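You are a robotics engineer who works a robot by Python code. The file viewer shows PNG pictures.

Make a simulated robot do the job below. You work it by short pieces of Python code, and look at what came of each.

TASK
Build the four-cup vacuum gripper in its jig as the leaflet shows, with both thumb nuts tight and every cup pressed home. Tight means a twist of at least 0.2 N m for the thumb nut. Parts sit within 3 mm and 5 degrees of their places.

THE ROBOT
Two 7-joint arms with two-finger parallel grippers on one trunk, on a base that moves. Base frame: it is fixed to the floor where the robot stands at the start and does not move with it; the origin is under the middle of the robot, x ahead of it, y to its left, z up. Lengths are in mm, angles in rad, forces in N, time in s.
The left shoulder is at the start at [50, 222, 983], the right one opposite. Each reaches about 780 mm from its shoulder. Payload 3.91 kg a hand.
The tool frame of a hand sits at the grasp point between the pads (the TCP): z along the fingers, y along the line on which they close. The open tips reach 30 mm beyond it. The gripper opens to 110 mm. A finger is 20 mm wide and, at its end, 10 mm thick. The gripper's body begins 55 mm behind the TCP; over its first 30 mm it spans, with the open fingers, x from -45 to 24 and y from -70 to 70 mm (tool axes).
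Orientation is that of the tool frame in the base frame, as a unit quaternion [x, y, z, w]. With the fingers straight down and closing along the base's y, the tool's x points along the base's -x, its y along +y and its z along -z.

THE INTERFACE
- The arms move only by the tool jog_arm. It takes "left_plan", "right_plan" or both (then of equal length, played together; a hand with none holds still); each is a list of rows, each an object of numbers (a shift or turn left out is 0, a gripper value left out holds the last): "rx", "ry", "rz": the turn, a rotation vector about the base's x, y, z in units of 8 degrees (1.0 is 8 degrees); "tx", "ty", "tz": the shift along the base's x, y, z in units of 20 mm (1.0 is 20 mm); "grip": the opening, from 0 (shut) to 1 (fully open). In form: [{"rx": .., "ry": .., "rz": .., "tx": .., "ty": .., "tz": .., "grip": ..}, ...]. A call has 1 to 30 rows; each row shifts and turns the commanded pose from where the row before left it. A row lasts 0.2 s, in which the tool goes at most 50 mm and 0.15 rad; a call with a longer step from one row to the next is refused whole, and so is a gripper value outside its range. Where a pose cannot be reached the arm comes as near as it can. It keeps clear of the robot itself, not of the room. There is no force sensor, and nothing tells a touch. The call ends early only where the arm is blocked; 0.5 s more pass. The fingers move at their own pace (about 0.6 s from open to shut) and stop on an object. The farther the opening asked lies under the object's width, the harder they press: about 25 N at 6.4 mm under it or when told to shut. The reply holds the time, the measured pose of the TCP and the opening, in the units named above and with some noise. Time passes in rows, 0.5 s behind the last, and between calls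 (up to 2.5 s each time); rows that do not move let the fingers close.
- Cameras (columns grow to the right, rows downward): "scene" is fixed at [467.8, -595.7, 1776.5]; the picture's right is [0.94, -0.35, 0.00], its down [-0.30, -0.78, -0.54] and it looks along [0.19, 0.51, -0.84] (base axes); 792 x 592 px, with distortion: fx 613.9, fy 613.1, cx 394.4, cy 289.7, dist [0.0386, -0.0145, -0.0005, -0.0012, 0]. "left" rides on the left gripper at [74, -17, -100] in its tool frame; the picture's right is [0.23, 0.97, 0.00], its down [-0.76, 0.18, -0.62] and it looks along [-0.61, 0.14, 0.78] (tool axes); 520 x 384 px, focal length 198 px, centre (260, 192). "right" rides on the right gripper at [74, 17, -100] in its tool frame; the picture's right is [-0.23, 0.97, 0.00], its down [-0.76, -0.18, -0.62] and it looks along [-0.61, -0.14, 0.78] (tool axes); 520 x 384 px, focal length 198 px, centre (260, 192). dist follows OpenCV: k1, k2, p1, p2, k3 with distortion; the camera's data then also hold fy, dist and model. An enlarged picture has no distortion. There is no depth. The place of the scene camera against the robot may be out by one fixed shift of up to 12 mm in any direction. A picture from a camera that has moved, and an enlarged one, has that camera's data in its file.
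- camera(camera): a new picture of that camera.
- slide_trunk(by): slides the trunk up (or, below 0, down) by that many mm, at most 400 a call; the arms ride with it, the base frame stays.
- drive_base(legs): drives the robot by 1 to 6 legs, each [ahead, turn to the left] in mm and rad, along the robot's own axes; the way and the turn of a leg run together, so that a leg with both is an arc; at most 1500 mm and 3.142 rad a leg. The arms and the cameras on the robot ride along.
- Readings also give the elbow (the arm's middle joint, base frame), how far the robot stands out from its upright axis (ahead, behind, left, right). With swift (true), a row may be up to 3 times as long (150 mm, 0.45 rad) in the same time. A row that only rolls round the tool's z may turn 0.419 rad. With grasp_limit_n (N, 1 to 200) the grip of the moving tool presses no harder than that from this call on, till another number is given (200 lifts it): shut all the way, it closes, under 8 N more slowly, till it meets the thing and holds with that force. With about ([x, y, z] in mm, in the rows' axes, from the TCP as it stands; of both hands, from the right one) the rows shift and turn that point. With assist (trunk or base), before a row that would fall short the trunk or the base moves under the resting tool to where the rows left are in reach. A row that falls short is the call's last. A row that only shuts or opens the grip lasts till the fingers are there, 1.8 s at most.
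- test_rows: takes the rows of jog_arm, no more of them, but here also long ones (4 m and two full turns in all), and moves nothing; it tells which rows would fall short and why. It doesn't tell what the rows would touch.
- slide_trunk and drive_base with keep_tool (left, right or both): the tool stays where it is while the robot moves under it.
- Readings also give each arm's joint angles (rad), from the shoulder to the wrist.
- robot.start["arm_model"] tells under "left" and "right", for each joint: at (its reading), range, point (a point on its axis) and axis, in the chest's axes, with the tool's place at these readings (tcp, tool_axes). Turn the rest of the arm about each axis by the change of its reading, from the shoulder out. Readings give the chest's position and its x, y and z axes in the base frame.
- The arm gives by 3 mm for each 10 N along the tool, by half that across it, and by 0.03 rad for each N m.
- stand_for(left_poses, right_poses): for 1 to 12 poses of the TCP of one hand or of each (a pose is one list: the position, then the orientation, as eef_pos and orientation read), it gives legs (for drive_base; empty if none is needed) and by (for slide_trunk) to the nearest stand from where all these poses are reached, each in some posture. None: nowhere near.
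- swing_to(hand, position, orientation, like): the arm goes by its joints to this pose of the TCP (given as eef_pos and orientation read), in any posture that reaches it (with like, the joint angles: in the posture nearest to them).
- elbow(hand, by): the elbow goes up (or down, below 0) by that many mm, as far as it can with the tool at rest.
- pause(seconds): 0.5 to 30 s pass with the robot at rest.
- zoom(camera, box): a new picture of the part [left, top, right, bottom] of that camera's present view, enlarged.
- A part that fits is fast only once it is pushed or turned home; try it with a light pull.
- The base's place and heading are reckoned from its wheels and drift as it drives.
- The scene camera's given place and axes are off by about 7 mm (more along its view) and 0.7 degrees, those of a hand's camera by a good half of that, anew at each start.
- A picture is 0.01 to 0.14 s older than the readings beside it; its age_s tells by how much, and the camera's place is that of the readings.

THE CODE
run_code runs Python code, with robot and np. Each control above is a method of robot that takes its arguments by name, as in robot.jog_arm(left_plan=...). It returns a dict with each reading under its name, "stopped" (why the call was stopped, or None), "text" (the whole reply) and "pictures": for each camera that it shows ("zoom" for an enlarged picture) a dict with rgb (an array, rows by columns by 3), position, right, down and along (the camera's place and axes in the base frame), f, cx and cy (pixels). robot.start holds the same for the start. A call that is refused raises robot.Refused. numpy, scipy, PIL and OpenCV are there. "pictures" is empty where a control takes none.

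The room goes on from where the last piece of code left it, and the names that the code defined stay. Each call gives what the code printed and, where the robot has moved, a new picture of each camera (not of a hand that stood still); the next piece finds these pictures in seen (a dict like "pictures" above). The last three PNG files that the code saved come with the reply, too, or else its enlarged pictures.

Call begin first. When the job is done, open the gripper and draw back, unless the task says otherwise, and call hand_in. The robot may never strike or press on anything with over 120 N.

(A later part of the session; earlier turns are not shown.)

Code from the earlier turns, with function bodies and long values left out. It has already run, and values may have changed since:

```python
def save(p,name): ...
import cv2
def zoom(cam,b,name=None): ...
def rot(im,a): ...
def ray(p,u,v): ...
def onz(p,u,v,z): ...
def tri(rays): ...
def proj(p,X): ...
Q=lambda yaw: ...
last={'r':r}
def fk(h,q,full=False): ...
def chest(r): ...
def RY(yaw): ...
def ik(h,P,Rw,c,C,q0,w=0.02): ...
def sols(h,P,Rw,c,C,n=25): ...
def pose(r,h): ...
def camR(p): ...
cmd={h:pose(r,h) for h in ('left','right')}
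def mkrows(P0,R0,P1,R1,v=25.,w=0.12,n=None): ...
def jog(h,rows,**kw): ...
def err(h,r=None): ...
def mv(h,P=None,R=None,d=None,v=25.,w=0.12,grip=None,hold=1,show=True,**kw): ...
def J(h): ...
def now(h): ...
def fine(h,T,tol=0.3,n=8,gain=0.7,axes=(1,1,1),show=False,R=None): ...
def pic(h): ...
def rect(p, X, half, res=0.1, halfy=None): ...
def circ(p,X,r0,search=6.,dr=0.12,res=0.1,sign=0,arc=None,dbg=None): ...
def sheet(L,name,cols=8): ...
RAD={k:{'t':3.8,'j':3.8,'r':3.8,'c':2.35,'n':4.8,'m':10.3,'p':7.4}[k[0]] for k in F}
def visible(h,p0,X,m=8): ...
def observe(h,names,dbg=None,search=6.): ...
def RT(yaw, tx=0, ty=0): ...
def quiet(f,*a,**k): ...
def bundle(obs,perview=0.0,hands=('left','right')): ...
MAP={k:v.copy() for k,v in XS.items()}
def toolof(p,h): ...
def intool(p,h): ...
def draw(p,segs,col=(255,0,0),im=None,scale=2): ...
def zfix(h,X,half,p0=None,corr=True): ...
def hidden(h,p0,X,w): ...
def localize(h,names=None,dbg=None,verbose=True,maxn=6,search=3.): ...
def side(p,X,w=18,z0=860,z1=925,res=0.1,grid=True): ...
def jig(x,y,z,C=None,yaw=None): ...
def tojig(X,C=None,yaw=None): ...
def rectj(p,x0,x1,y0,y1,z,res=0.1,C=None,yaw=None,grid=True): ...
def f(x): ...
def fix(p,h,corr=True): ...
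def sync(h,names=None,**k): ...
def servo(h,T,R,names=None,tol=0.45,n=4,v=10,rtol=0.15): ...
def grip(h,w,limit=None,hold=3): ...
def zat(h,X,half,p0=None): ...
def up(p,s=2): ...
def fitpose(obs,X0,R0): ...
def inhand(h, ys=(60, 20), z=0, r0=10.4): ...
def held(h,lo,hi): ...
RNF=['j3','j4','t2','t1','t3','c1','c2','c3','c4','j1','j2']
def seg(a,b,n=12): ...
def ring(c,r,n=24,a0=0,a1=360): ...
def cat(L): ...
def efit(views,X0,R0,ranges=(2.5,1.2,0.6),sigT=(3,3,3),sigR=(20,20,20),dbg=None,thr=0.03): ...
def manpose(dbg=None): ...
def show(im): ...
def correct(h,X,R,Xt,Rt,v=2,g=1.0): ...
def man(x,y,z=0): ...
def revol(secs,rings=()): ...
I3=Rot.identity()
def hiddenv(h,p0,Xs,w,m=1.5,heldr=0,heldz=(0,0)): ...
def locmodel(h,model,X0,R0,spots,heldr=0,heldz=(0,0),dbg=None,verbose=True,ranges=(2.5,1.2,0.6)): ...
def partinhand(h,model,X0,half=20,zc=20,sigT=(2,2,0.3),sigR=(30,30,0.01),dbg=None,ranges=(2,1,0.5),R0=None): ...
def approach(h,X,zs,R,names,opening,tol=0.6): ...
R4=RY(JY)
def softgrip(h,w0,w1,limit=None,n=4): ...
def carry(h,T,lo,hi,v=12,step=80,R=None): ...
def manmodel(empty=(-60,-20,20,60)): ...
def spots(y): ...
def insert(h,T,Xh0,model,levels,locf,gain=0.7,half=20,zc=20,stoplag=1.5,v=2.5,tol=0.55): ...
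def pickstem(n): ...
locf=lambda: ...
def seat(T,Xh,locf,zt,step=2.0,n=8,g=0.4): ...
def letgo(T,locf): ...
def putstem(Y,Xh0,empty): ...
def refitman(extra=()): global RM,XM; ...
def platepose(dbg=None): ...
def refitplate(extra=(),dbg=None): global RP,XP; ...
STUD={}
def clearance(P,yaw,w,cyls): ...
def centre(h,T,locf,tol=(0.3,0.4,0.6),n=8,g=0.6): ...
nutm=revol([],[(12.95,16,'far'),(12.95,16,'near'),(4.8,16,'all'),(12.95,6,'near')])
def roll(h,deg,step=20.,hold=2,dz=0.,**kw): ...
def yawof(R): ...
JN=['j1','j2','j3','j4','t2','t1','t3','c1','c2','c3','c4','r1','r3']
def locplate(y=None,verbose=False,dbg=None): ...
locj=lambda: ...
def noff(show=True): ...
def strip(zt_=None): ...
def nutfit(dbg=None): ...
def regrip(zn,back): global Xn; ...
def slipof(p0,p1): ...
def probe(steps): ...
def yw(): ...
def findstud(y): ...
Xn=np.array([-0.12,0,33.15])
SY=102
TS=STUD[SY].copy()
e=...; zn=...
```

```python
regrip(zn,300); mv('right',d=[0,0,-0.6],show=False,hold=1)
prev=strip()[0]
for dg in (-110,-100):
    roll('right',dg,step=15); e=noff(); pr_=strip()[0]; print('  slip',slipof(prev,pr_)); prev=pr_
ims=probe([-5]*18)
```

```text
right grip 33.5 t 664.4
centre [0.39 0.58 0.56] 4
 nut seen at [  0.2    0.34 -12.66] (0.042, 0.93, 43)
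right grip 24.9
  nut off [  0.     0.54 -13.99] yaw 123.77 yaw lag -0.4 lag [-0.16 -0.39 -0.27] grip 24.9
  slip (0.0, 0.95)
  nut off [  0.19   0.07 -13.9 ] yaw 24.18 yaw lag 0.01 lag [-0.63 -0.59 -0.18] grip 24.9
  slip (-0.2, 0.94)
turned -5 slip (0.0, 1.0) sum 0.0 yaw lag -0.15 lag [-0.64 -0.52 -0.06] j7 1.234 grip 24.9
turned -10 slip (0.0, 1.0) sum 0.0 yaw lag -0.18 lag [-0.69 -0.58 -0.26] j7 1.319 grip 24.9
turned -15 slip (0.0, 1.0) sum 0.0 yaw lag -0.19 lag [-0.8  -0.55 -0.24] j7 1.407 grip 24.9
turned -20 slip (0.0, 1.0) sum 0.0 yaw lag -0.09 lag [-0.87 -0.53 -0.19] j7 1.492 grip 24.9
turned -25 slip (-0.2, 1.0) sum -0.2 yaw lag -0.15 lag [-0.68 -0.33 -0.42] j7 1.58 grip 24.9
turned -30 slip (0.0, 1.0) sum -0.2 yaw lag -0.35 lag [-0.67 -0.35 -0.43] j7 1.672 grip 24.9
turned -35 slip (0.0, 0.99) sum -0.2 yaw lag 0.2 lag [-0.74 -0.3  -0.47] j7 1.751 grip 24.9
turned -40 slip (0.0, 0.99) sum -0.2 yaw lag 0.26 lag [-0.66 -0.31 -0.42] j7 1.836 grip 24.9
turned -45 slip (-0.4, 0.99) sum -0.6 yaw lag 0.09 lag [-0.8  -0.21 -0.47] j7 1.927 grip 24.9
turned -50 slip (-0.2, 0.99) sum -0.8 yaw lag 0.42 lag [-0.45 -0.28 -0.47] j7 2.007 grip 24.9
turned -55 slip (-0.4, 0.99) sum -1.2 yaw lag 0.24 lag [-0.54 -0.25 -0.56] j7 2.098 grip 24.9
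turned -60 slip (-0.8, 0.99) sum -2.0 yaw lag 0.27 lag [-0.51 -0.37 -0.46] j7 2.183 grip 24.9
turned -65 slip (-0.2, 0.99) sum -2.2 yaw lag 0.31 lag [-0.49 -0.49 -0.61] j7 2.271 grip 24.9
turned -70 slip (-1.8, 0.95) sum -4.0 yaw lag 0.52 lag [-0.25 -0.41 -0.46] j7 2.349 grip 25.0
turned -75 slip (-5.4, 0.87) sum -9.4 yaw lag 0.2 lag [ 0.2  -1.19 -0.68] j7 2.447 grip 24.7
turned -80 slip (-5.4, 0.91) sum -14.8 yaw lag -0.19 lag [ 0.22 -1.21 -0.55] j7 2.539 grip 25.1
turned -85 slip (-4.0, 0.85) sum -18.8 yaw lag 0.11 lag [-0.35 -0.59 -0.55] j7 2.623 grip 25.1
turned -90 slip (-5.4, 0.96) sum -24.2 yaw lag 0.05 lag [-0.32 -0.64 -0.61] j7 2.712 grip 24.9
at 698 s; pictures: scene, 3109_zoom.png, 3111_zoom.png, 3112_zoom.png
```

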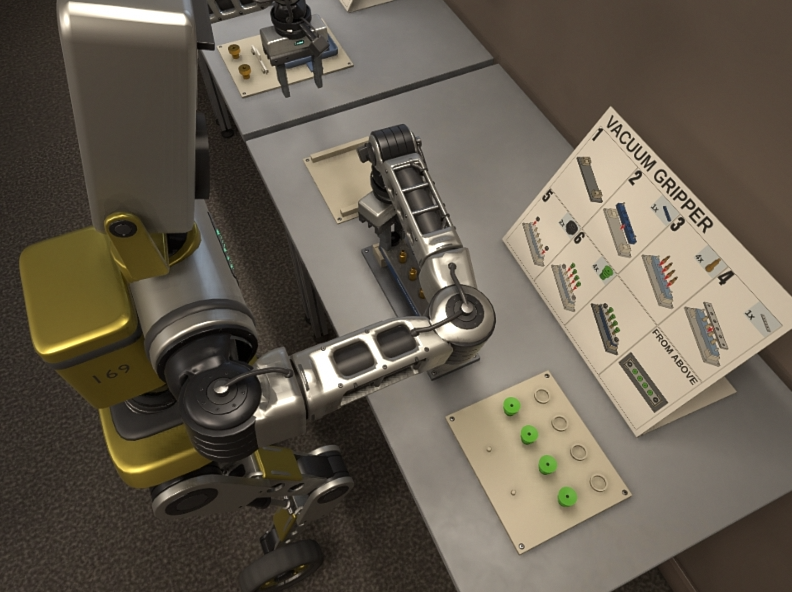

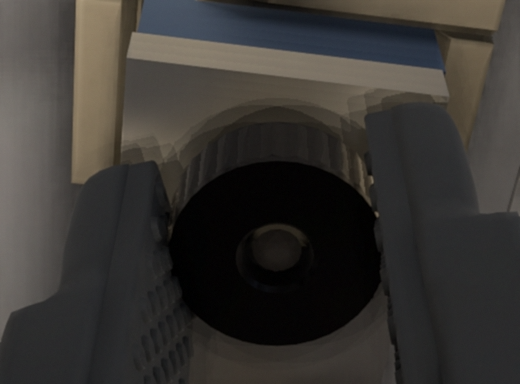

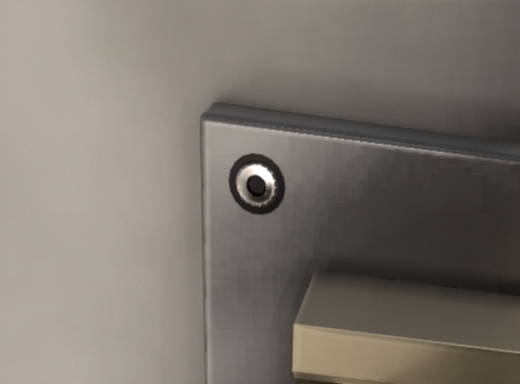

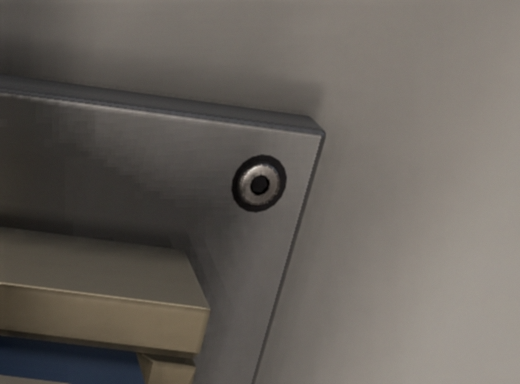

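```python
grip('right',34,hold=1); roll('right',20,step=10)
zn=TS[2]-13.95
P,R=centre('right',np.array([TS[0],TS[1],zn+35]),locj,tol=(0.55,0.55,0.7),n=4); cmd['right']=(P,R)
softgrip('right',30,22,n=2)
P0,_=locj()
for i in range(6):
    mv('right',d=[0,0,-2.5],v=2.5,hold=2,show=False); P,R=locj()
    lag=P[2]-cmd['right'][0][2]; print('slid',round(P0[2]-P[2],2),'lag',round(lag,2),'~N',round(lag*10/3,1),'tips over plate',round(P[2]-30.5-914,1))
    if P0[2]-P[2]>1.5: break
mv('right',d=[0,0,lag],v=3,hold=2,show=False); grip('right',34,hold=1); P,R=locj(); print(P-cmd['right'][0]); cmd['right']=(P,R)
```

```text
right grip 33.9 t 698.6
centre [ 0.31  0.34 -0.62] 1
right grip 25.0
slid -0.01 lag 2.62 ~N 8.7 tips over plate 4.0
slid 0.02 lag 5.1 ~N 17.0 tips over plate 3.9
slid 0.11 lag 7.5 ~N 25.0 tips over plate 3.8
slid 3.31 lag 6.8 ~N 22.7 tips over plate 0.6
right grip 33.5 t 706.5
[ 0.08 -0.54  0.2 ]
at 707 s; pictures: scene, right, 3153_zoom.png, 3154_zoom.png, 3155_zoom.png
```

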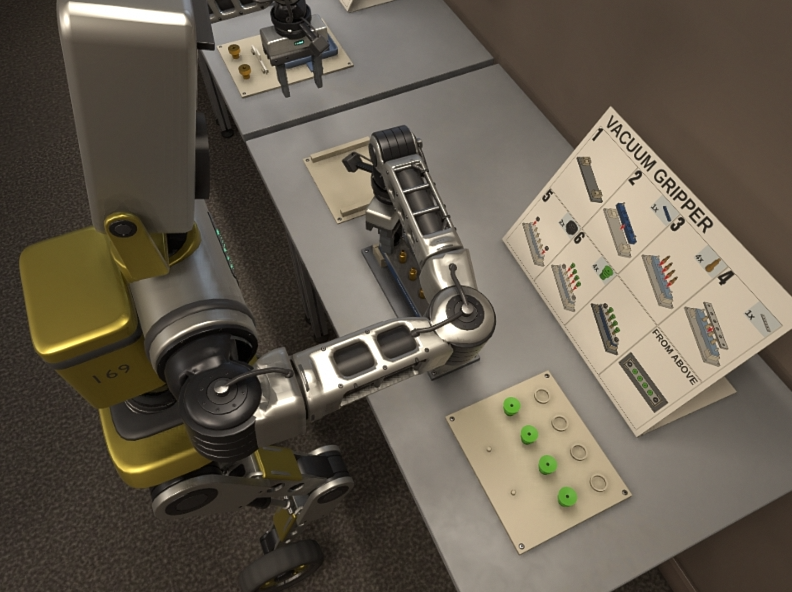

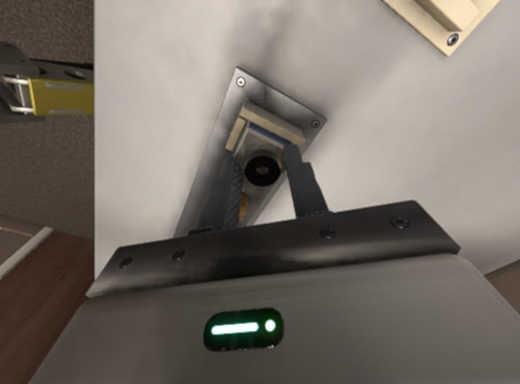

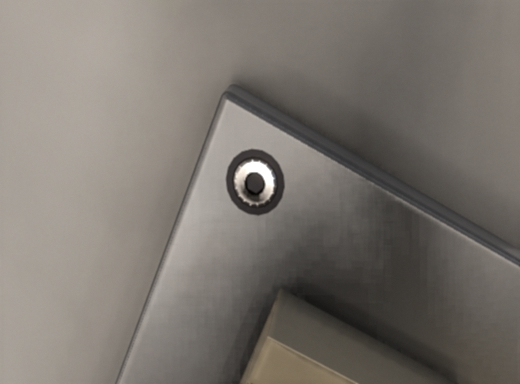

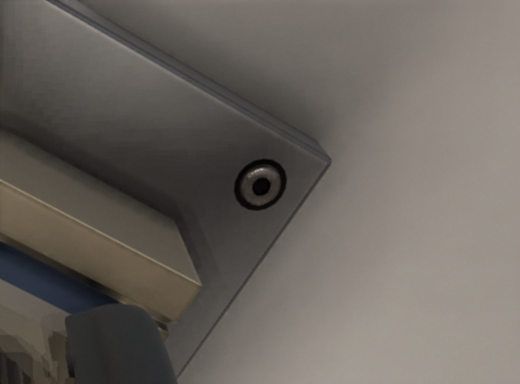

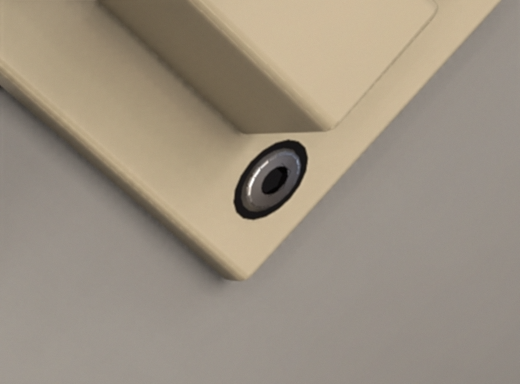

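```python
mv('right',d=[0,0,2],v=2,show=False)
regrip(zn,40); ims=probe([-4]*5)
grip('right',35,hold=1); X,q,P,R=nutfit(); print('nut2',tojig(X),q); cmd['right']=(P,R)
mv('right',d=[0,0,50],v=8)
STUD[-102]=findstud(-102) if False else STUD[-102]
SY=-102; TS=jig(-0.4,-101.6,927.9); zn=TS[2]-13.95
mv('right',[TS[0],TS[1],995],RY(100),v=25,hold=2); sync('right',JN)
X,R_,q=efit([(zfix('right',TS+[0,0,-2],18),nutm)],np.array([TS[0],TS[1],zn]),I3,sigT=(1,1,0.05),sigR=(1,1,0.01),ranges=(1.5,0.8,0.5)); print('nut1',tojig(X),q); TS[:2]=X[:2]
mv('right',[TS[0],TS[1],968],v=8,hold=2,show=False); sync('right',JN)
mv('right',[TS[0],TS[1],zn+33.5],v=5,hold=2,show=False)
regrip(zn,5); ims=probe([-4]*6)
grip('right',35,hold=1); X,q,P,R=nutfit(); print('nut1',tojig(X),q); cmd['right']=(P,R)
mv('right',d=[0,0,55],v=8)
```

```text
right grip 33.5 t 707.5
centre [-0.28 -0.35 -0.37] 2
 nut seen at [ -0.17   0.18 -14.04] (0.068, 0.85, 46)
right grip 24.9
turned -4 slip (-4.2, 0.98) sum -4.2 yaw lag 0.04 lag [0.17 0.21 0.04] j7 1.737 grip 24.7
turned -8 slip (-2.4, 0.87) sum -6.6 yaw lag 0.32 lag [-0.58  0.21  0.01] j7 1.803 grip 24.6
turned -12 slip (-3.2, 0.97) sum -9.8 yaw lag 0.43 lag [-0.28  0.2   0.  ] j7 1.869 grip 24.7
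turned -16 slip (-0.8, 0.99) sum -10.6 yaw lag 0.58 lag [-0.15  0.19 -0.07] j7 1.937 grip 24.7
turned -20 slip (-0.8, 0.99) sum -11.4 yaw lag 0.15 lag [-0.28  0.3  -0.05] j7 2.016 grip 24.7
right grip 34.9 t 716.9
nut2 [  0.4  102.09 914.28] (0.067, 0.89, 46)
right at [697.5  23.3 996.3] err [ 0.21 -0.26 -0.27] [ 0.1  -0.4  -0.15] grip 34.9 t 719.3
right at [ 710.8 -180.   995.5] err [ 0.09 -0.07  0.5 ] [ 0.13  0.34 -0.18] grip 34.9 t 723.7
right loc [ 709.77 -178.61  994.75] -cmd [-0.94  1.32 -0.25] rot [ 0.09  0.46 -0.05] | read-cmd [ 0.09 -0.07  0.5 ] | corr [ 1.02  0.21 -0.61  0.07 -0.53  0.09] ['j3', 'j4'] res 0.02
nut1 [  -0.4  -101.88  913.95] (0.059, 0.98, 43)
right loc [ 710.94 -181.25  967.29] -cmd [ 0.22 -1.04 -0.71] rot [-0.04 -0.03 -0.17] | read-cmd [ 1.48 -2.28  0.  ] | corr [ 0.42 -0.05 -0.32 -0.06 -0.24  0.07] ['j3', 'j4'] res 0.01
right grip 34.9 t 726.8
centre [-0.13  0.1   0.25] 3
 nut seen at [  0.02  -0.07 -14.  ] (0.067, 0.81, 42)
right grip 24.8
turned -4 slip (-3.8, 0.94) sum -3.8 yaw lag 0.54 lag [ 0.22  0.23 -0.02] j7 -0.435 grip 25.0
turned -8 slip (-3.2, 0.85) sum -7.0 yaw lag 0.26 lag [ 0.31 -0.27 -0.12] j7 -0.358 grip 25.1
turned -12 slip (-4.2, 0.94) sum -11.2 yaw lag 0.05 lag [ 0.52 -0.38 -0.05] j7 -0.29 grip 25.2
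turned -16 slip (-4.2, 0.97) sum -15.4 yaw lag -0.02 lag [ 0.5  -0.18 -0.14] j7 -0.218 grip 25.1
turned -20 slip (-4.4, 0.96) sum -19.8 yaw lag -0.08 lag [ 0.34 -0.2  -0.25] j7 -0.145 grip 24.6
turned -24 slip (-3.6, 0.94) sum -23.4 yaw lag 0.38 lag [ 0.29 -0.24 -0.11] j7 -0.084 grip 24.5
right grip 34.6 t 737.9
nut1 [  -0.46 -101.96  914.  ] (0.034, 0.89, 44)
right at [ 711.3 -182.1 1001.5] err [ 0.34 -1.81 -0.38] [-0.14 -0.06  0.02] grip 34.6 t 739.7
at 740 s; pictures: scene, right, 3306_zoom.png, 3307_zoom.png, 3309_zoom.png
```

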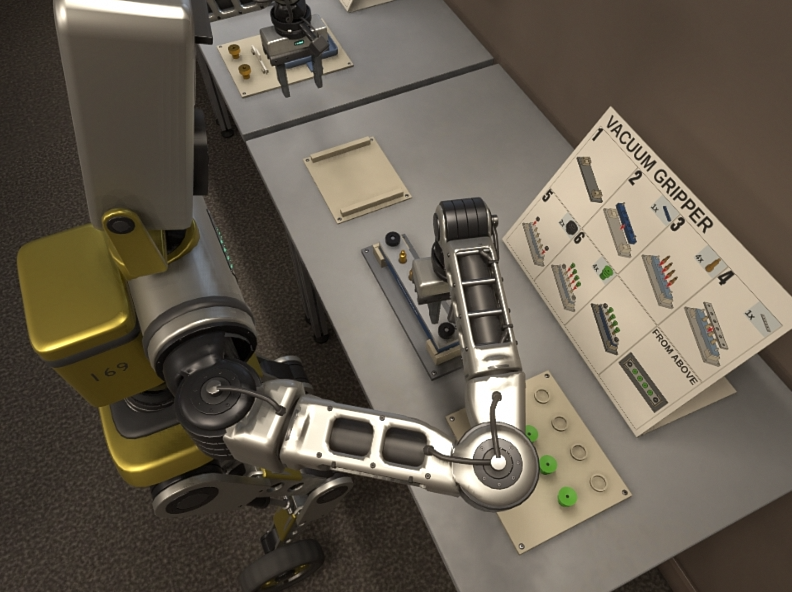

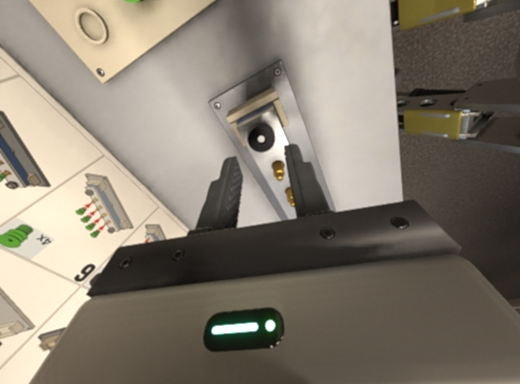

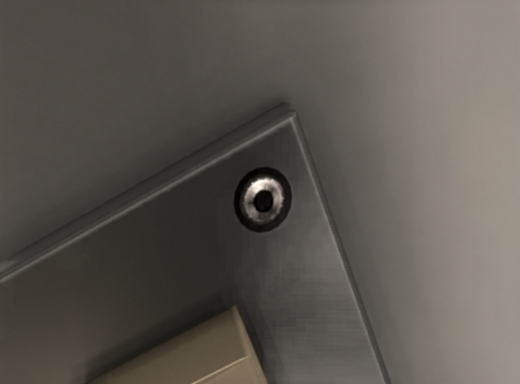

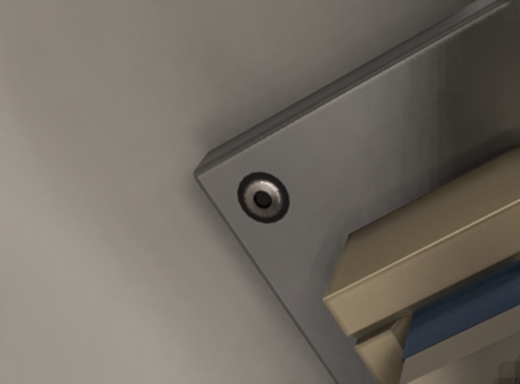

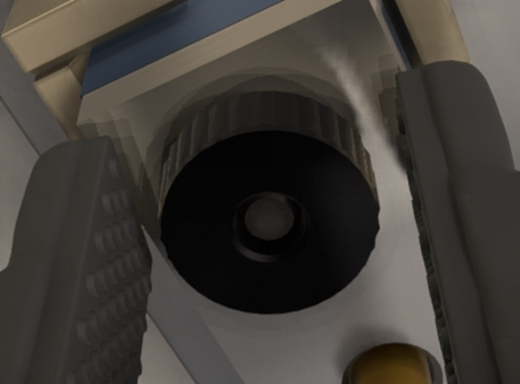

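```python
barb=revol([(5.87,25,37,6),(3.37,42,46,4)],[(2.3,48,'far')])
BV={y:[] for y in (-60,-20,20,60)}; NV={102:[],-102:[]}
mv('right',jig(10,-10,1000),R4,v=25,grip=110,hold=3); sync('right',JN)
for y in BV: BV[y].append(zfix('right',man(0,y,24),16))
for y in NV: NV[y].append(zfix('right',man(0,y,20),18))
mv('right',[640,-400,1020],RY(64),v=30,grip=36)
for y in BV: BV[y].append(zfix('scene',man(0,y,24),16))
for y in NV: NV[y].append(zfix('scene',man(0,y,20),18))
BB={}; D_=[]
for y in BV:
    dbg=[]; X,R_,q=efit([(p,barb) for p in BV[y]],man(0,y,-13.8),I3,sigT=(1,1,0.5),sigR=(5,5,0.01),ranges=(1.5,0.8,0.5),dbg=dbg); BB[y]=X+R_.apply([0,0,48]); print(y,tojig(BB[y]),R_.as_rotvec()*57.3,q); D_.append(cv2.resize(dbg[0],(470,347),interpolation=cv2.INTER_AREA))
NN={}
for y in NV:
    X,R_,q=efit([(p,nutm) for p in NV[y]],man(0,y,8),I3,sigT=(1,1,0.5),sigR=(5,5,0.01),ranges=(1.5,0.8,0.5)); NN[y]=X; print(y,tojig(X),R_.as_rotvec()*57.3,q)
show(np.hstack(D_))
```

```text
right at [714.6 -88.1 999.9] err [-0.22 -0.26 -0.1 ] [-0.01  0.23  0.09] grip 109.4 t 742.8
right loc [714.87 -87.63 999.92] -cmd [ 0.05  0.2  -0.08] rot [ 0.    0.16 -0.  ] | read-cmd [-0.22 -0.26 -0.1 ] | corr [ 0.41  0.08 -0.75 -0.28  0.71 -0.4 ] ['j1', 'j3', 't2', 'r1', 'c1'] res 0.1
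right at [ 640.  -402.5 1020.8] err [ 0.  -2.5  0.8] [0.19 0.12 0.42] grip 35.5 t 745.7
-60 [ -0.4  -59.68 940.67] [ 0.04 -0.08 -0.  ] (0.103, 0.9, 59)
-20 [ -0.14 -19.66 940.54] [0.13 0.08 0.  ] (0.056, 0.85, 60)
20 [  0.05  20.08 940.51] [ 0.08  0.1  -0.  ] (0.078, 0.9, 59)
60 [  0.31  60.32 940.31] [-0.1   0.07  0.  ] (0.074, 0.88, 60)
102 [  0.25 101.76 914.18] [ 0.1 -0.   0. ] (0.056, 0.93, 87)
-102 [  -0.41 -101.76  913.77] [ 0.13 -0.   -0.  ] (0.043, 0.83, 88)
at 746 s; pictures: scene, right, v52.png
```

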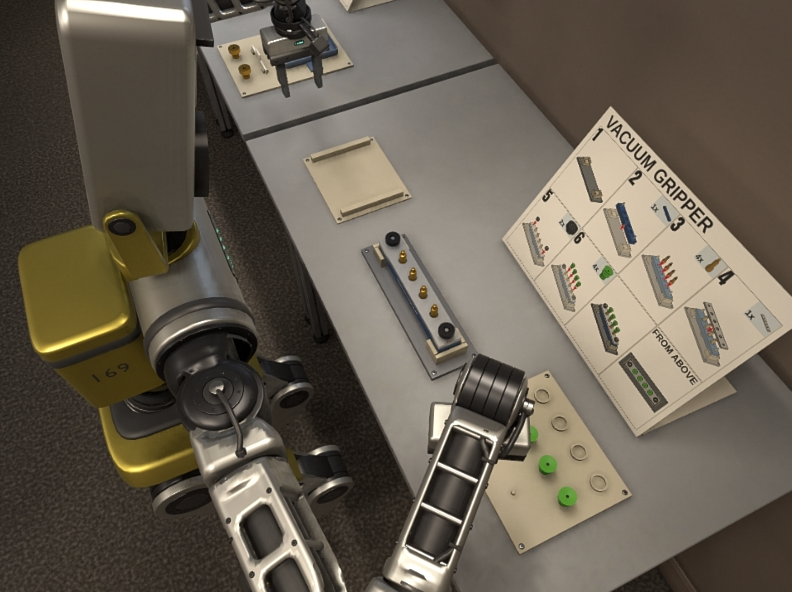

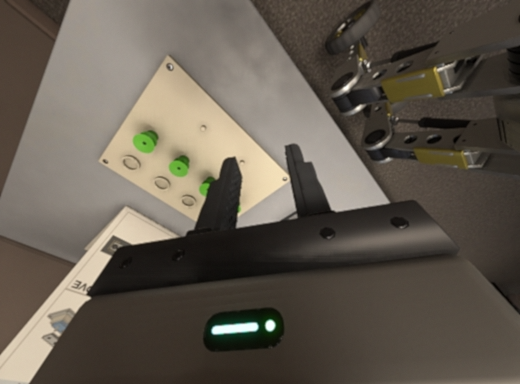

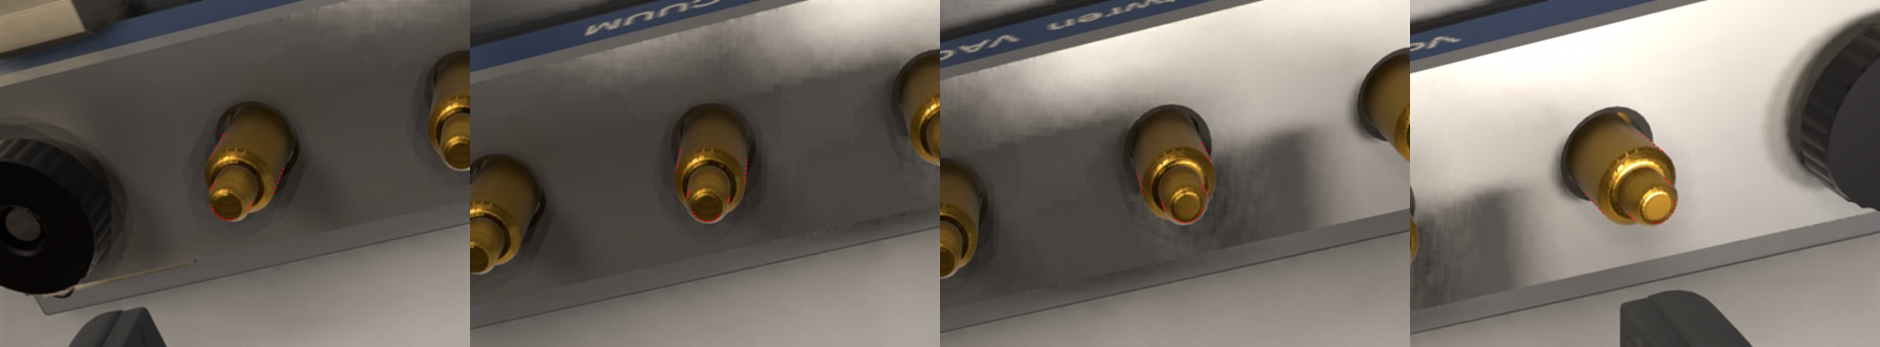

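```python
CUP={n:np.array([MAP[n][0],MAP[n][1],868.1]) for n in ('c1','c2','c3','c4')}
cupm=revol([(8,1.5,6,3)],[(12.95,26,'far'),(12.95,26,'near'),(2.35,23.9,'all'),(8,0.2,'near')])
RC=RY(70)
TN=['t1','t2','t3','c1','c2','c3','c4','j3','j4']
n='c1'
P,R=approach('right',CUP[n],[985,950,925,906],RC,TN,38,tol=0.7)
dbg=[]; X,R_,q=efit([(zfix('right',CUP[n]+[0,0,18],18),cupm)],CUP[n],I3,sigT=(1,1,0.5),sigR=(5,5,0.01),ranges=(1.5,0.8,0.5),dbg=dbg); print(X-CUP[n],R_.as_rotvec()*57.3,q)
softgrip('right',33,24,limit=15)
P,R,_=localize('right',TN); Xe=R.inv().apply(CUP[n]-P); print('expected',Xe)
Xh,Rh,q=partinhand('right',cupm,Xe,half=18,zc=18,sigT=(2,2,0.2),sigR=(60,60,0.01),dbg=dbg); print(Xh,Rh.apply([0,0,1])*57.3,q)
show(np.hstack(dbg))
```

```text
right approach [ 760.53 -320.2   906.12] err [-0.14 -0.34  0.12] [-0.06  0.19 -0.24]
[ 0.15  0.21 -0.45] [ 0.01 -0.02  0.  ] (0.026, 0.96, 49)
right grip 24.8
right loc [ 760.65 -320.18  906.04] -cmd [ 0.12  0.02 -0.08] rot [ 0.01  0.07 -0.01] | read-cmd [ 0.77 -0.9   0.08] | corr [ 0.26 -0.23  0.39  0.1   0.94  0.22] ['c2', 'c3', 'c1', 't2'] res 0.08
expected [-0.39 -0.06 37.94]
[-0.52  0.14 38.12] [  0.16  -0.1  -57.3 ] (0.044, 0.96, 49)
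at 754 s; pictures: scene, right, v53.png
```

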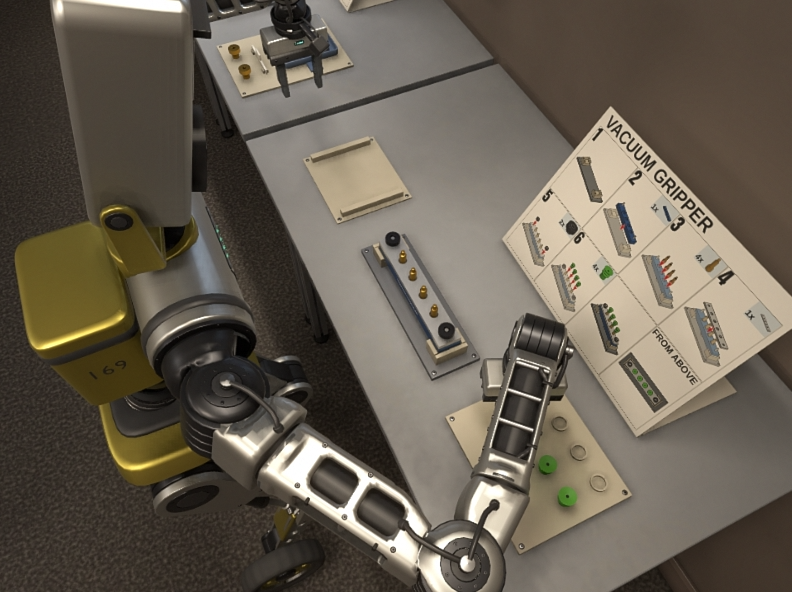

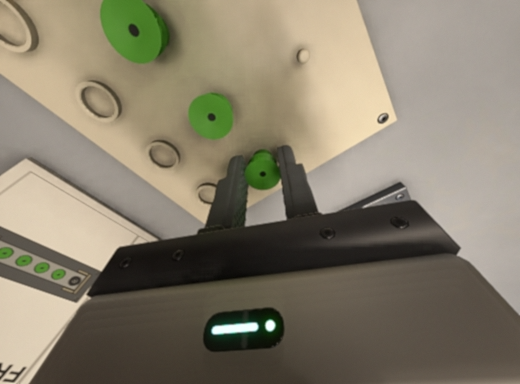

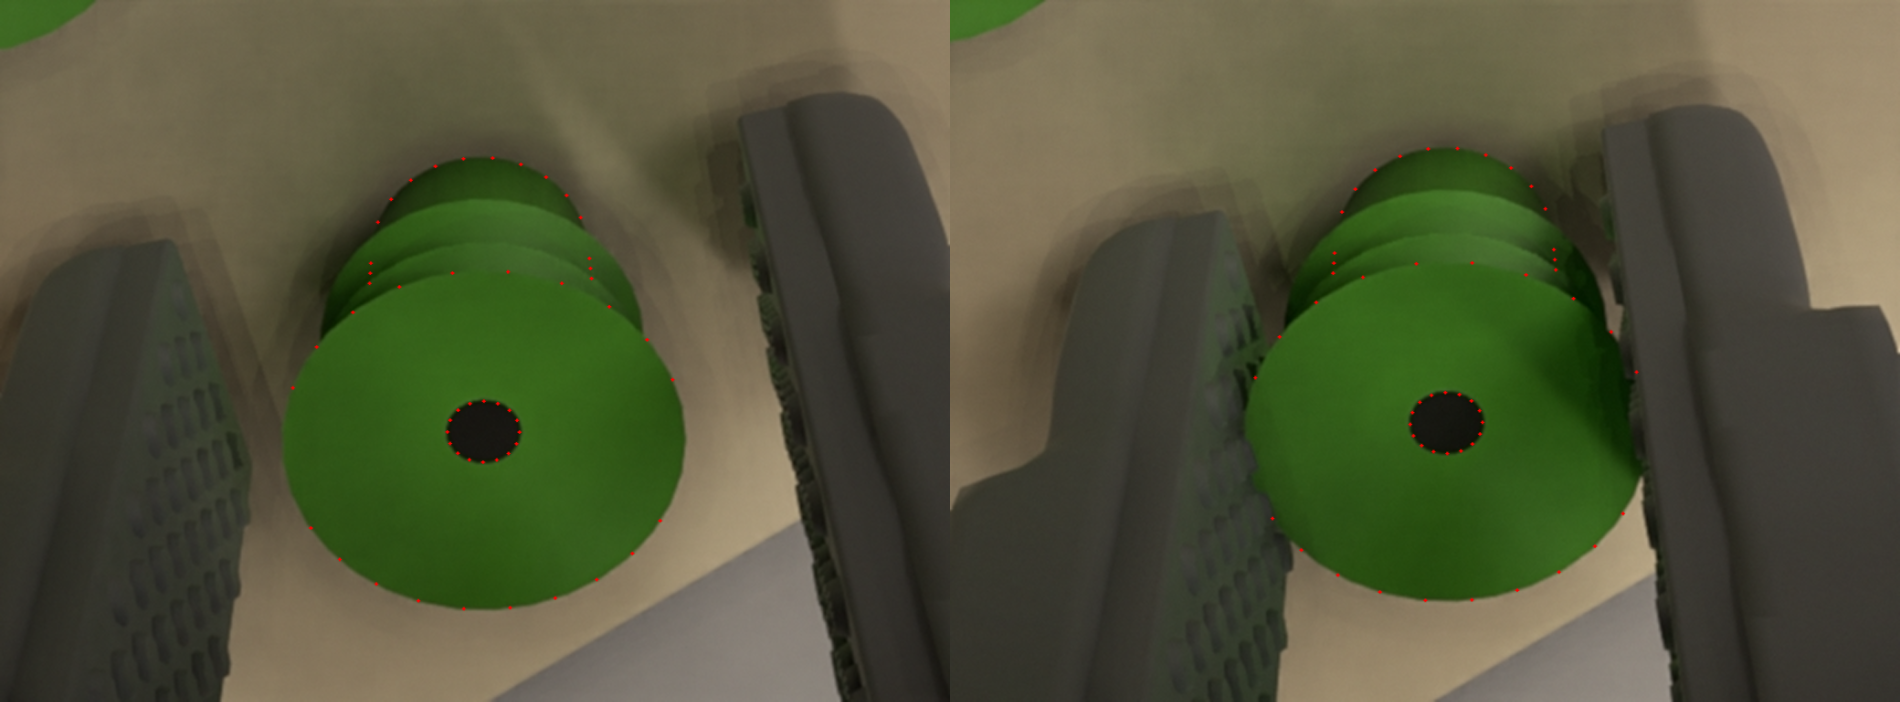

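```python
cupm=revol([],[(12.95,26,'far'),(12.95,26,'near'),(2.35,23.9,'all'),(8,0.2,'near')])
def dropmark(n):
    MAP.pop(n,None)
    for L in (TN,JN,RNF):
        if n in L: L.remove(n)
dropmark('c1')
def cuphand(Xc,dbg=None): return partinhand('right',cupm,Xc,half=18,zc=18,sigT=(2,2,0.2),sigR=(60,60,0.01),dbg=dbg)
Xc=np.array([-0.5,0.1,38.0])
mv('right',d=[0,0,12],v=3,show=False); Xh,Rh,q=cuphand(Xc); print(Xh,Rh.apply([0,0,1])*57.3,q)
mv('right',d=[0,0,85],v=12,show=False); held('right',23,27)
TB=BB[-60].copy(); TB[2]=940.4
carry('right',[TB[0],TB[1],1003],23,27,v=12)
mv('right',[TB[0],TB[1],984],v=6,hold=2,show=False); P,R,_=sync('right',JN); dbg=[]
Xh,Rh,q=cuphand(Xc,dbg); print(Xh,Rh.apply([0,0,1])*57.3,q,'off',P+R.apply(Xh)-TB)
show(dbg[0])
```

```text
[-0.55  0.15 38.18] [  0.12  -0.15 -57.3 ] (0.046, 0.96, 46)
right loc [ 707.86 -138.99  983.16] -cmd [ 0.03 -0.87 -0.84] rot [ 0.42 -0.09  0.02] | read-cmd [ 1.16 -0.99 -1.1 ] | corr [-0.28  0.31 -0.06  0.18  0.2   0.38] ['j3', 'j4'] res 0.01
[-0.43  0.25 38.13] [ -0.09  -0.35 -57.3 ] (0.051, 1.0, 46) off [-0.12 -0.14  4.63]
at 764 s; pictures: scene, right, v54.png
```

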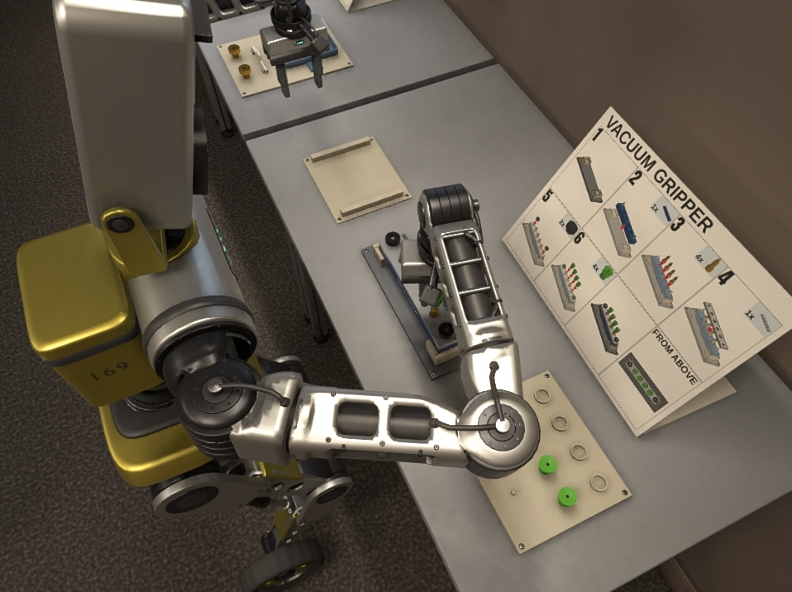

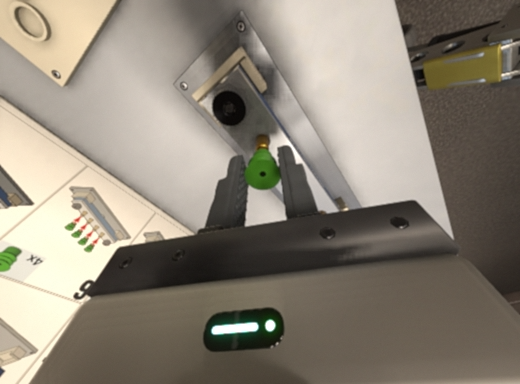

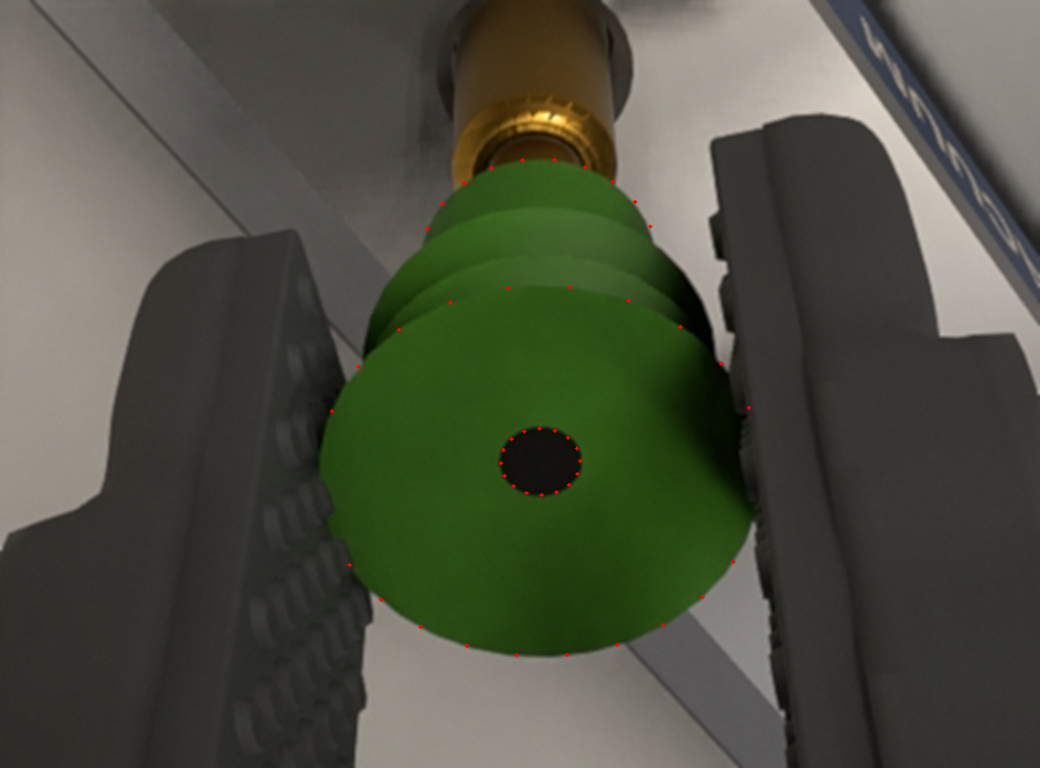

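```python
def cupstate(Xc,dbg=None):
    P,R=locj(); Xh,Rh,q=cuphand(Xc,dbg); e=P+R.apply(Xh)-TB; lag=P-cmd['right'][0]
    print('  cup off',e,'tilt',(R*Rh).apply([0,0,1])[:2]*57.3,'inhand',Xh,'lag',lag,q,last['r']['right_grip_width']); return e,lag,Xh
e,lag,Xh=cupstate(Xc)
for i in range(4):
    mv('right',d=[-0.6*e[0],-0.6*e[1],0.9*(1.5-e[2])],v=2,hold=2,show=False); e,lag,Xh=cupstate(Xc)
    if np.hypot(e[0],e[1])<0.5: break
for i in range(8):
    mv('right',d=[-0.4*e[0],-0.4*e[1],-1.7],v=2,hold=2,show=False); dbg=[]; e,lag,Xh=cupstate(Xc,dbg)
    if lag[2]>3 or np.abs(Xh-Xc).max()>1: break
show(dbg[0])
```

```text
cup off [-0.12 -0.13  4.63] tilt [ 0.44 -0.43] inhand [-0.44  0.25 38.13] lag [-0.  0. -0.] (0.04, 1.0, 46) 24.8
  cup off [0.03 0.01 1.38] tilt [ 0.38 -0.41] inhand [-0.45  0.24 38.12] lag [ 0.04  0.08 -0.44] (0.051, 0.98, 46) 24.8
  cup off [ 0.08 -0.06  0.49] tilt [ 0.37 -0.55] inhand [-0.48  0.21 38.14] lag [ 0.11 -0.06  0.38] (0.041, 0.98, 44) 24.8
  cup off [ 0.95 -0.35 -1.5 ] tilt [ 0.25 -0.49] inhand [-0.51  0.16 38.15] lag [ 0.95 -0.37  0.1 ] (0.048, 0.98, 46) 24.8
  cup off [ 0.11  0.62 -3.53] tilt [ 0.69 -0.46] inhand [-0.37  0.35 38.09] lag [ 0.69  0.51 -0.28] (0.038, 0.96, 46) 24.8
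  cup off [ 0.41  0.88 -5.89] tilt [ 0.29 -0.38] inhand [-0.49  0.17 38.15] lag [ 0.85  1.04 -0.88] (0.042, 1.0, 46) 24.8
  cup off [ 0.08 -0.16 -7.36] tilt [ 0.33 -0.38] inhand [-0.47  0.17 38.14] lag [ 0.71  0.35 -0.66] (0.041, 1.0, 46) 24.8
  cup off [ 0.08 -0.21 -8.69] tilt [ 0.35 -0.47] inhand [-0.48  0.19 38.15] lag [ 0.74  0.18 -0.29] (0.041, 1.0, 46) 24.8
  cup off [ 0.13 -0.24 -8.51] tilt [ 0.27 -0.24] inhand [-0.36  0.16 38.14] lag [0.78 0.17 1.59] (0.044, 1.0, 46) 24.8
  cup off [ 0.07 -0.07 -8.61] tilt [ 0.2  -0.04] inhand [-0.26  0.17 38.14] lag [0.71 0.34 3.19] (0.037, 1.0, 46) 24.8
at 770 s; pictures: scene, right, v55.png
```

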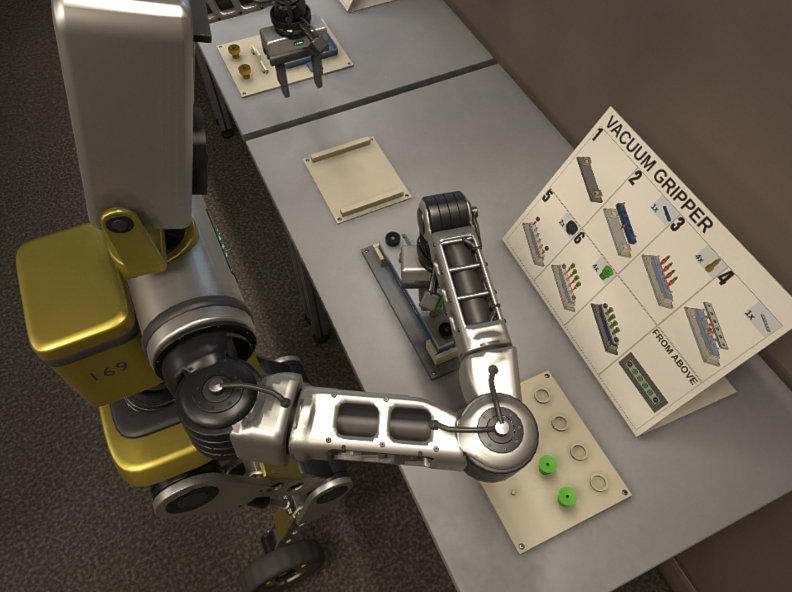

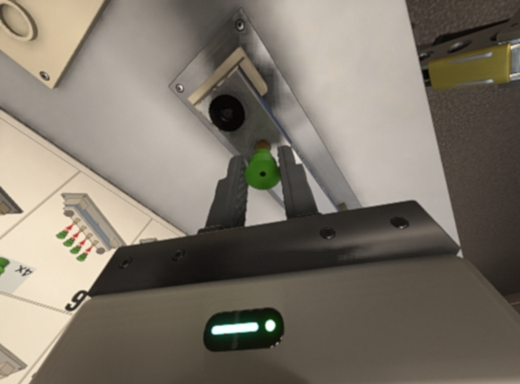

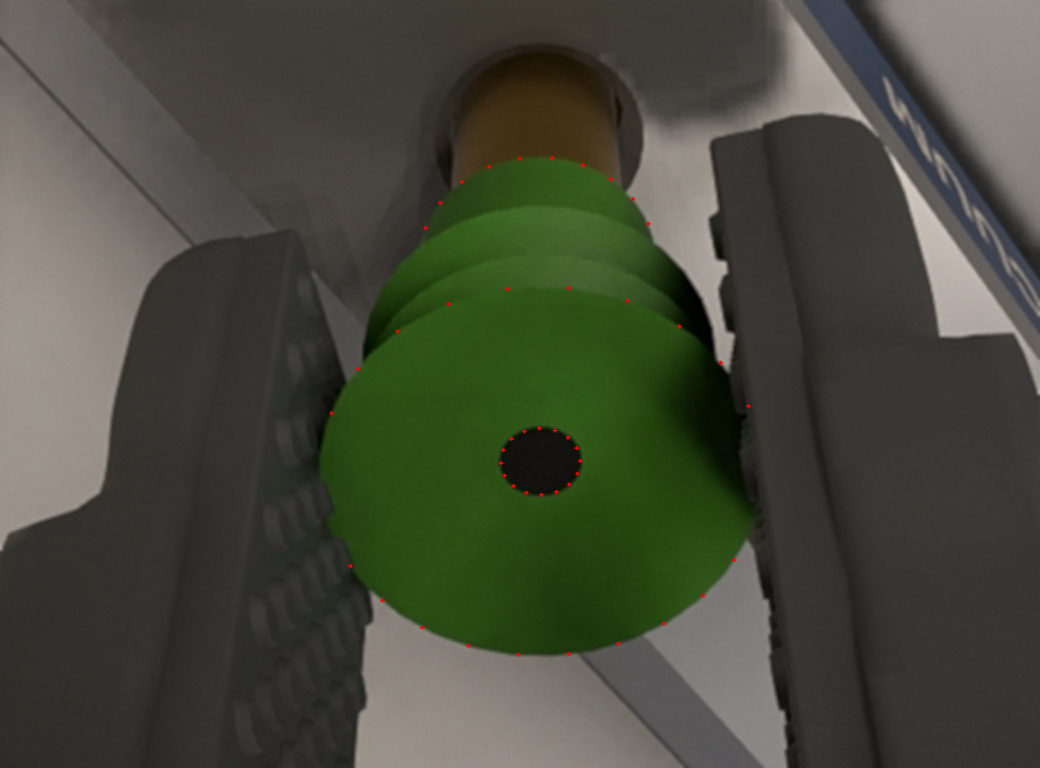

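```python
grip('right',0,limit=200,hold=2)
for i in range(2):
    mv('right',d=[0,0,-1.6],v=2,hold=3,show=False); e,lag,Xh=cupstate(Xc)
print('pull')
mv('right',d=[0,0,lag[2]-0.3],v=3,hold=2,show=False); e,lag,Xh=cupstate(Xc)
for i in range(3):
    mv('right',d=[0,0,0.8],v=2,hold=2,show=False); e,lag,Xh=cupstate(Xc)
    if lag[2]<-1.3: break
```

```text
right grip 24.4 t 770.9
  cup off [ 0.13  0.07 -8.72] tilt [0.12 0.24] inhand [-0.26  0.16 38.14] lag [0.71 0.66 4.68] (0.04, 0.98, 46) 24.4
  cup off [ 0.08  0.05 -8.79] tilt [0.08 0.19] inhand [-0.26  0.18 38.14] lag [0.62 0.59 6.21] (0.04, 0.98, 46) 24.4
pull
  cup off [ 0.35  0.07 -8.25] tilt [0.52 0.39] inhand [-0.26  0.17 38.14] lag [1.2  0.74 0.83] (0.045, 0.98, 46) 24.4
  cup off [ 0.35  0.1  -8.29] tilt [0.49 0.39] inhand [-0.27  0.15 38.14] lag [ 1.18  0.79 -0.  ] (0.042, 0.98, 46) 24.4
  cup off [-0.16  0.12 -8.1 ] tilt [0.23 0.44] inhand [-0.29  0.16 38.14] lag [ 0.49  0.84 -0.62] (0.038, 0.98, 46) 24.4
  cup off [-0.16  0.1  -8.12] tilt [0.16 0.49] inhand [-0.28  0.12 38.14] lag [ 0.46  0.84 -1.44] (0.036, 0.98, 46) 24.4
at 776 s; pictures: scene, 3501_zoom.png, 3502_zoom.png, 3504_zoom.png
```

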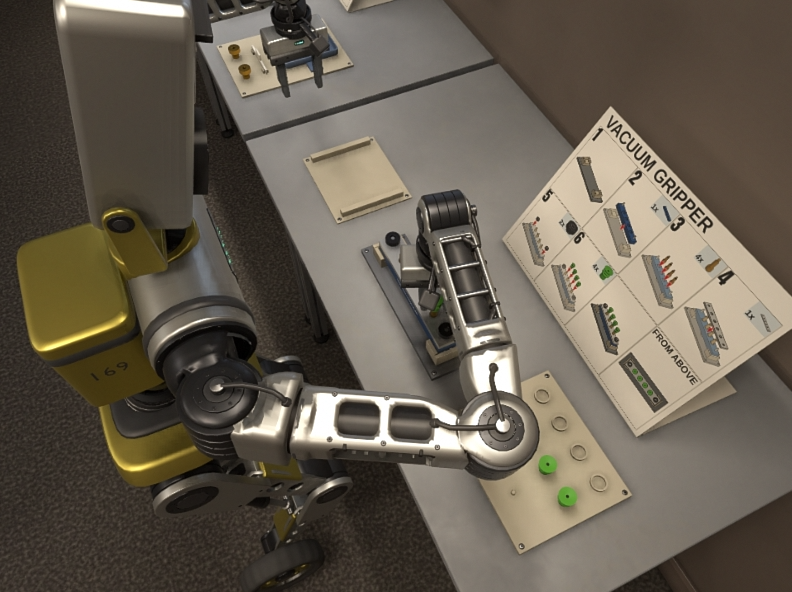

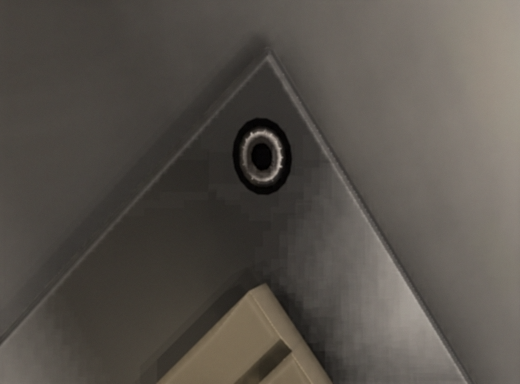

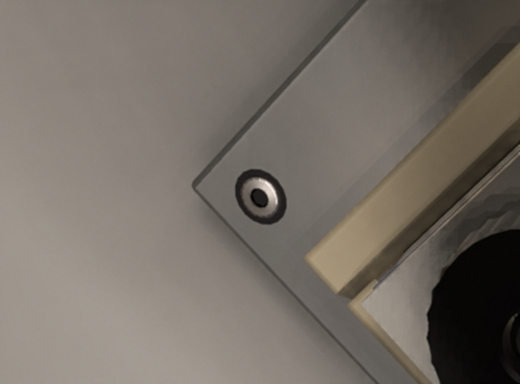

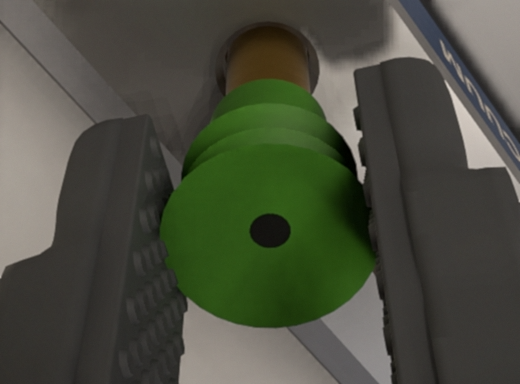

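```python
def nutz(y):
    X,R_,q=efit([(zfix('right',NN[y]+[0,0,12],18),nutm)],NN[y],I3,sigT=(0.05,0.05,2),sigR=(1,1,0.01),ranges=(1.5,0.8,0.5)); return round(float(X[2]),2),q
print(nutz(-102))
for i in range(2):
    mv('right',d=[0,0,0.8],v=2,hold=2,show=False); e,lag,Xh=cupstate(Xc); print(nutz(-102))
    if e[2]>-7.3: break
mv('right',d=[0,0,lag[2]-3],v=2,hold=3,show=False); e,lag,Xh=cupstate(Xc); print(nutz(-102))
```

```text
(913.83, (0.139, 0.79, 43))
  cup off [-0.16  0.07 -8.08] tilt [0.35 0.36] inhand [-0.31  0.15 38.13] lag [ 0.59  0.76 -2.2 ] (0.038, 0.98, 46) 24.4
(913.79, (0.144, 0.76, 42))
  cup off [ 0.22  0.04 -7.27] tilt [0.35 0.27] inhand [-0.33  0.14 38.14] lag [ 0.97  0.66 -2.18] (0.04, 0.98, 46) 24.4
(915.73, (0.12, 0.83, 41))
  cup off [ 0.42  0.39 -8.65] tilt [0.05 0.46] inhand [-0.33  0.14 38.13] lag [0.97 1.15 1.61] (0.038, 0.98, 46) 24.4
(915.41, (0.153, 0.78, 40))
at 778 s; pictures: scene, 3527_zoom.png, 3529_zoom.png, 3531_zoom.png
```

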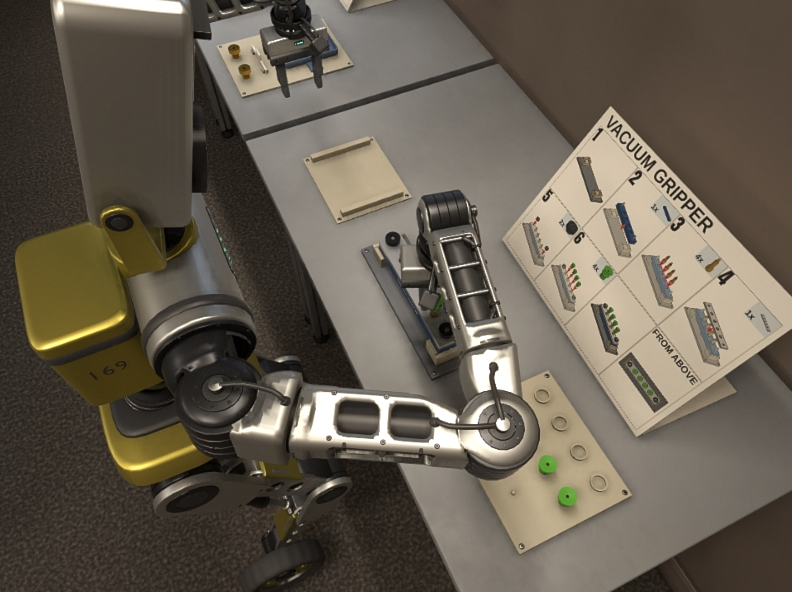

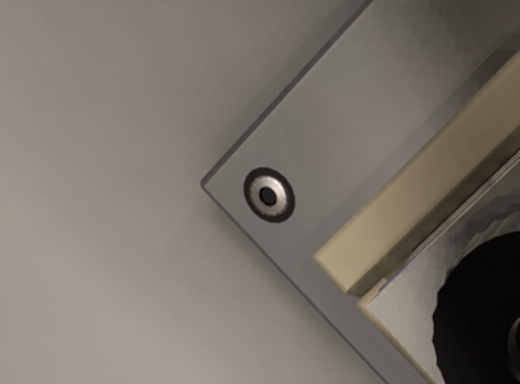

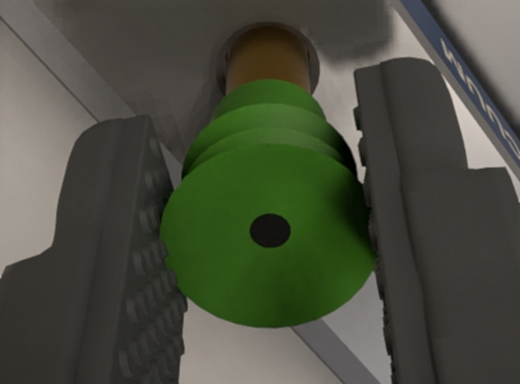

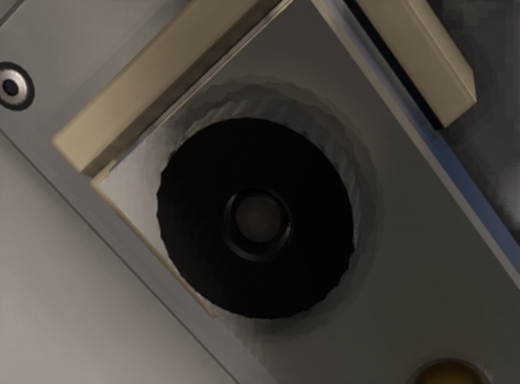

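```python
mv('right',d=[0,0,lag[2]-6.3],v=2,hold=3,show=False); e,lag,Xh=cupstate(Xc)
mv('right',d=[0,0,lag[2]-0.5],v=3,hold=1,show=False)
grip('right',35,hold=1); sync('right',JN,verbose=False)
mv('right',d=[0,0,45],v=8,show=False); sync('right',JN,verbose=False)
def fitcup(y,views,dbg=None):
    X,R_,q=efit([(p,cupm) for p in views],BB[y]*[1,1,0]+[0,0,932],I3,sigT=(0.6,0.6,2),sigR=(20,20,0.01),ranges=(1.5,0.8,0.5),dbg=dbg); print('cup',y,tojig(X),R_.as_rotvec()*57.3,q); return X,R_
v=[zfix('right',BB[-60]+[0,0,10],18)]
mv('right',[700,-400,1020],RC,v=30,grip=38)
v.append(zfix('scene',BB[-60]+[0,0,5],20)); dbg=[]; X,R_=fitcup(-60,v,dbg); show(np.hstack(dbg))
MAP['k-60']=X+R_.apply([0,0,23.9]); RAD['k-60']=2.35; JN.append('k-60')
```

```text
cup off [ 0.58  0.4  -8.53] tilt [0.15 0.34] inhand [-0.22  0.15 38.15] lag [1.15 1.01 6.44] (0.036, 0.98, 46) 24.4
right grip 35.3 t 781.3
right at [ 702.5 -400.2 1019.9] err [ 2.5 -0.2 -0.1] [-0.1   0.35  0.21] grip 38.5 t 785.5
cup -60 [ -0.37 -60.26 932.54] [ 0.19  0.01 -0.  ] (0.047, 0.97, 92)
at 785 s; pictures: scene, right, v56.png
```

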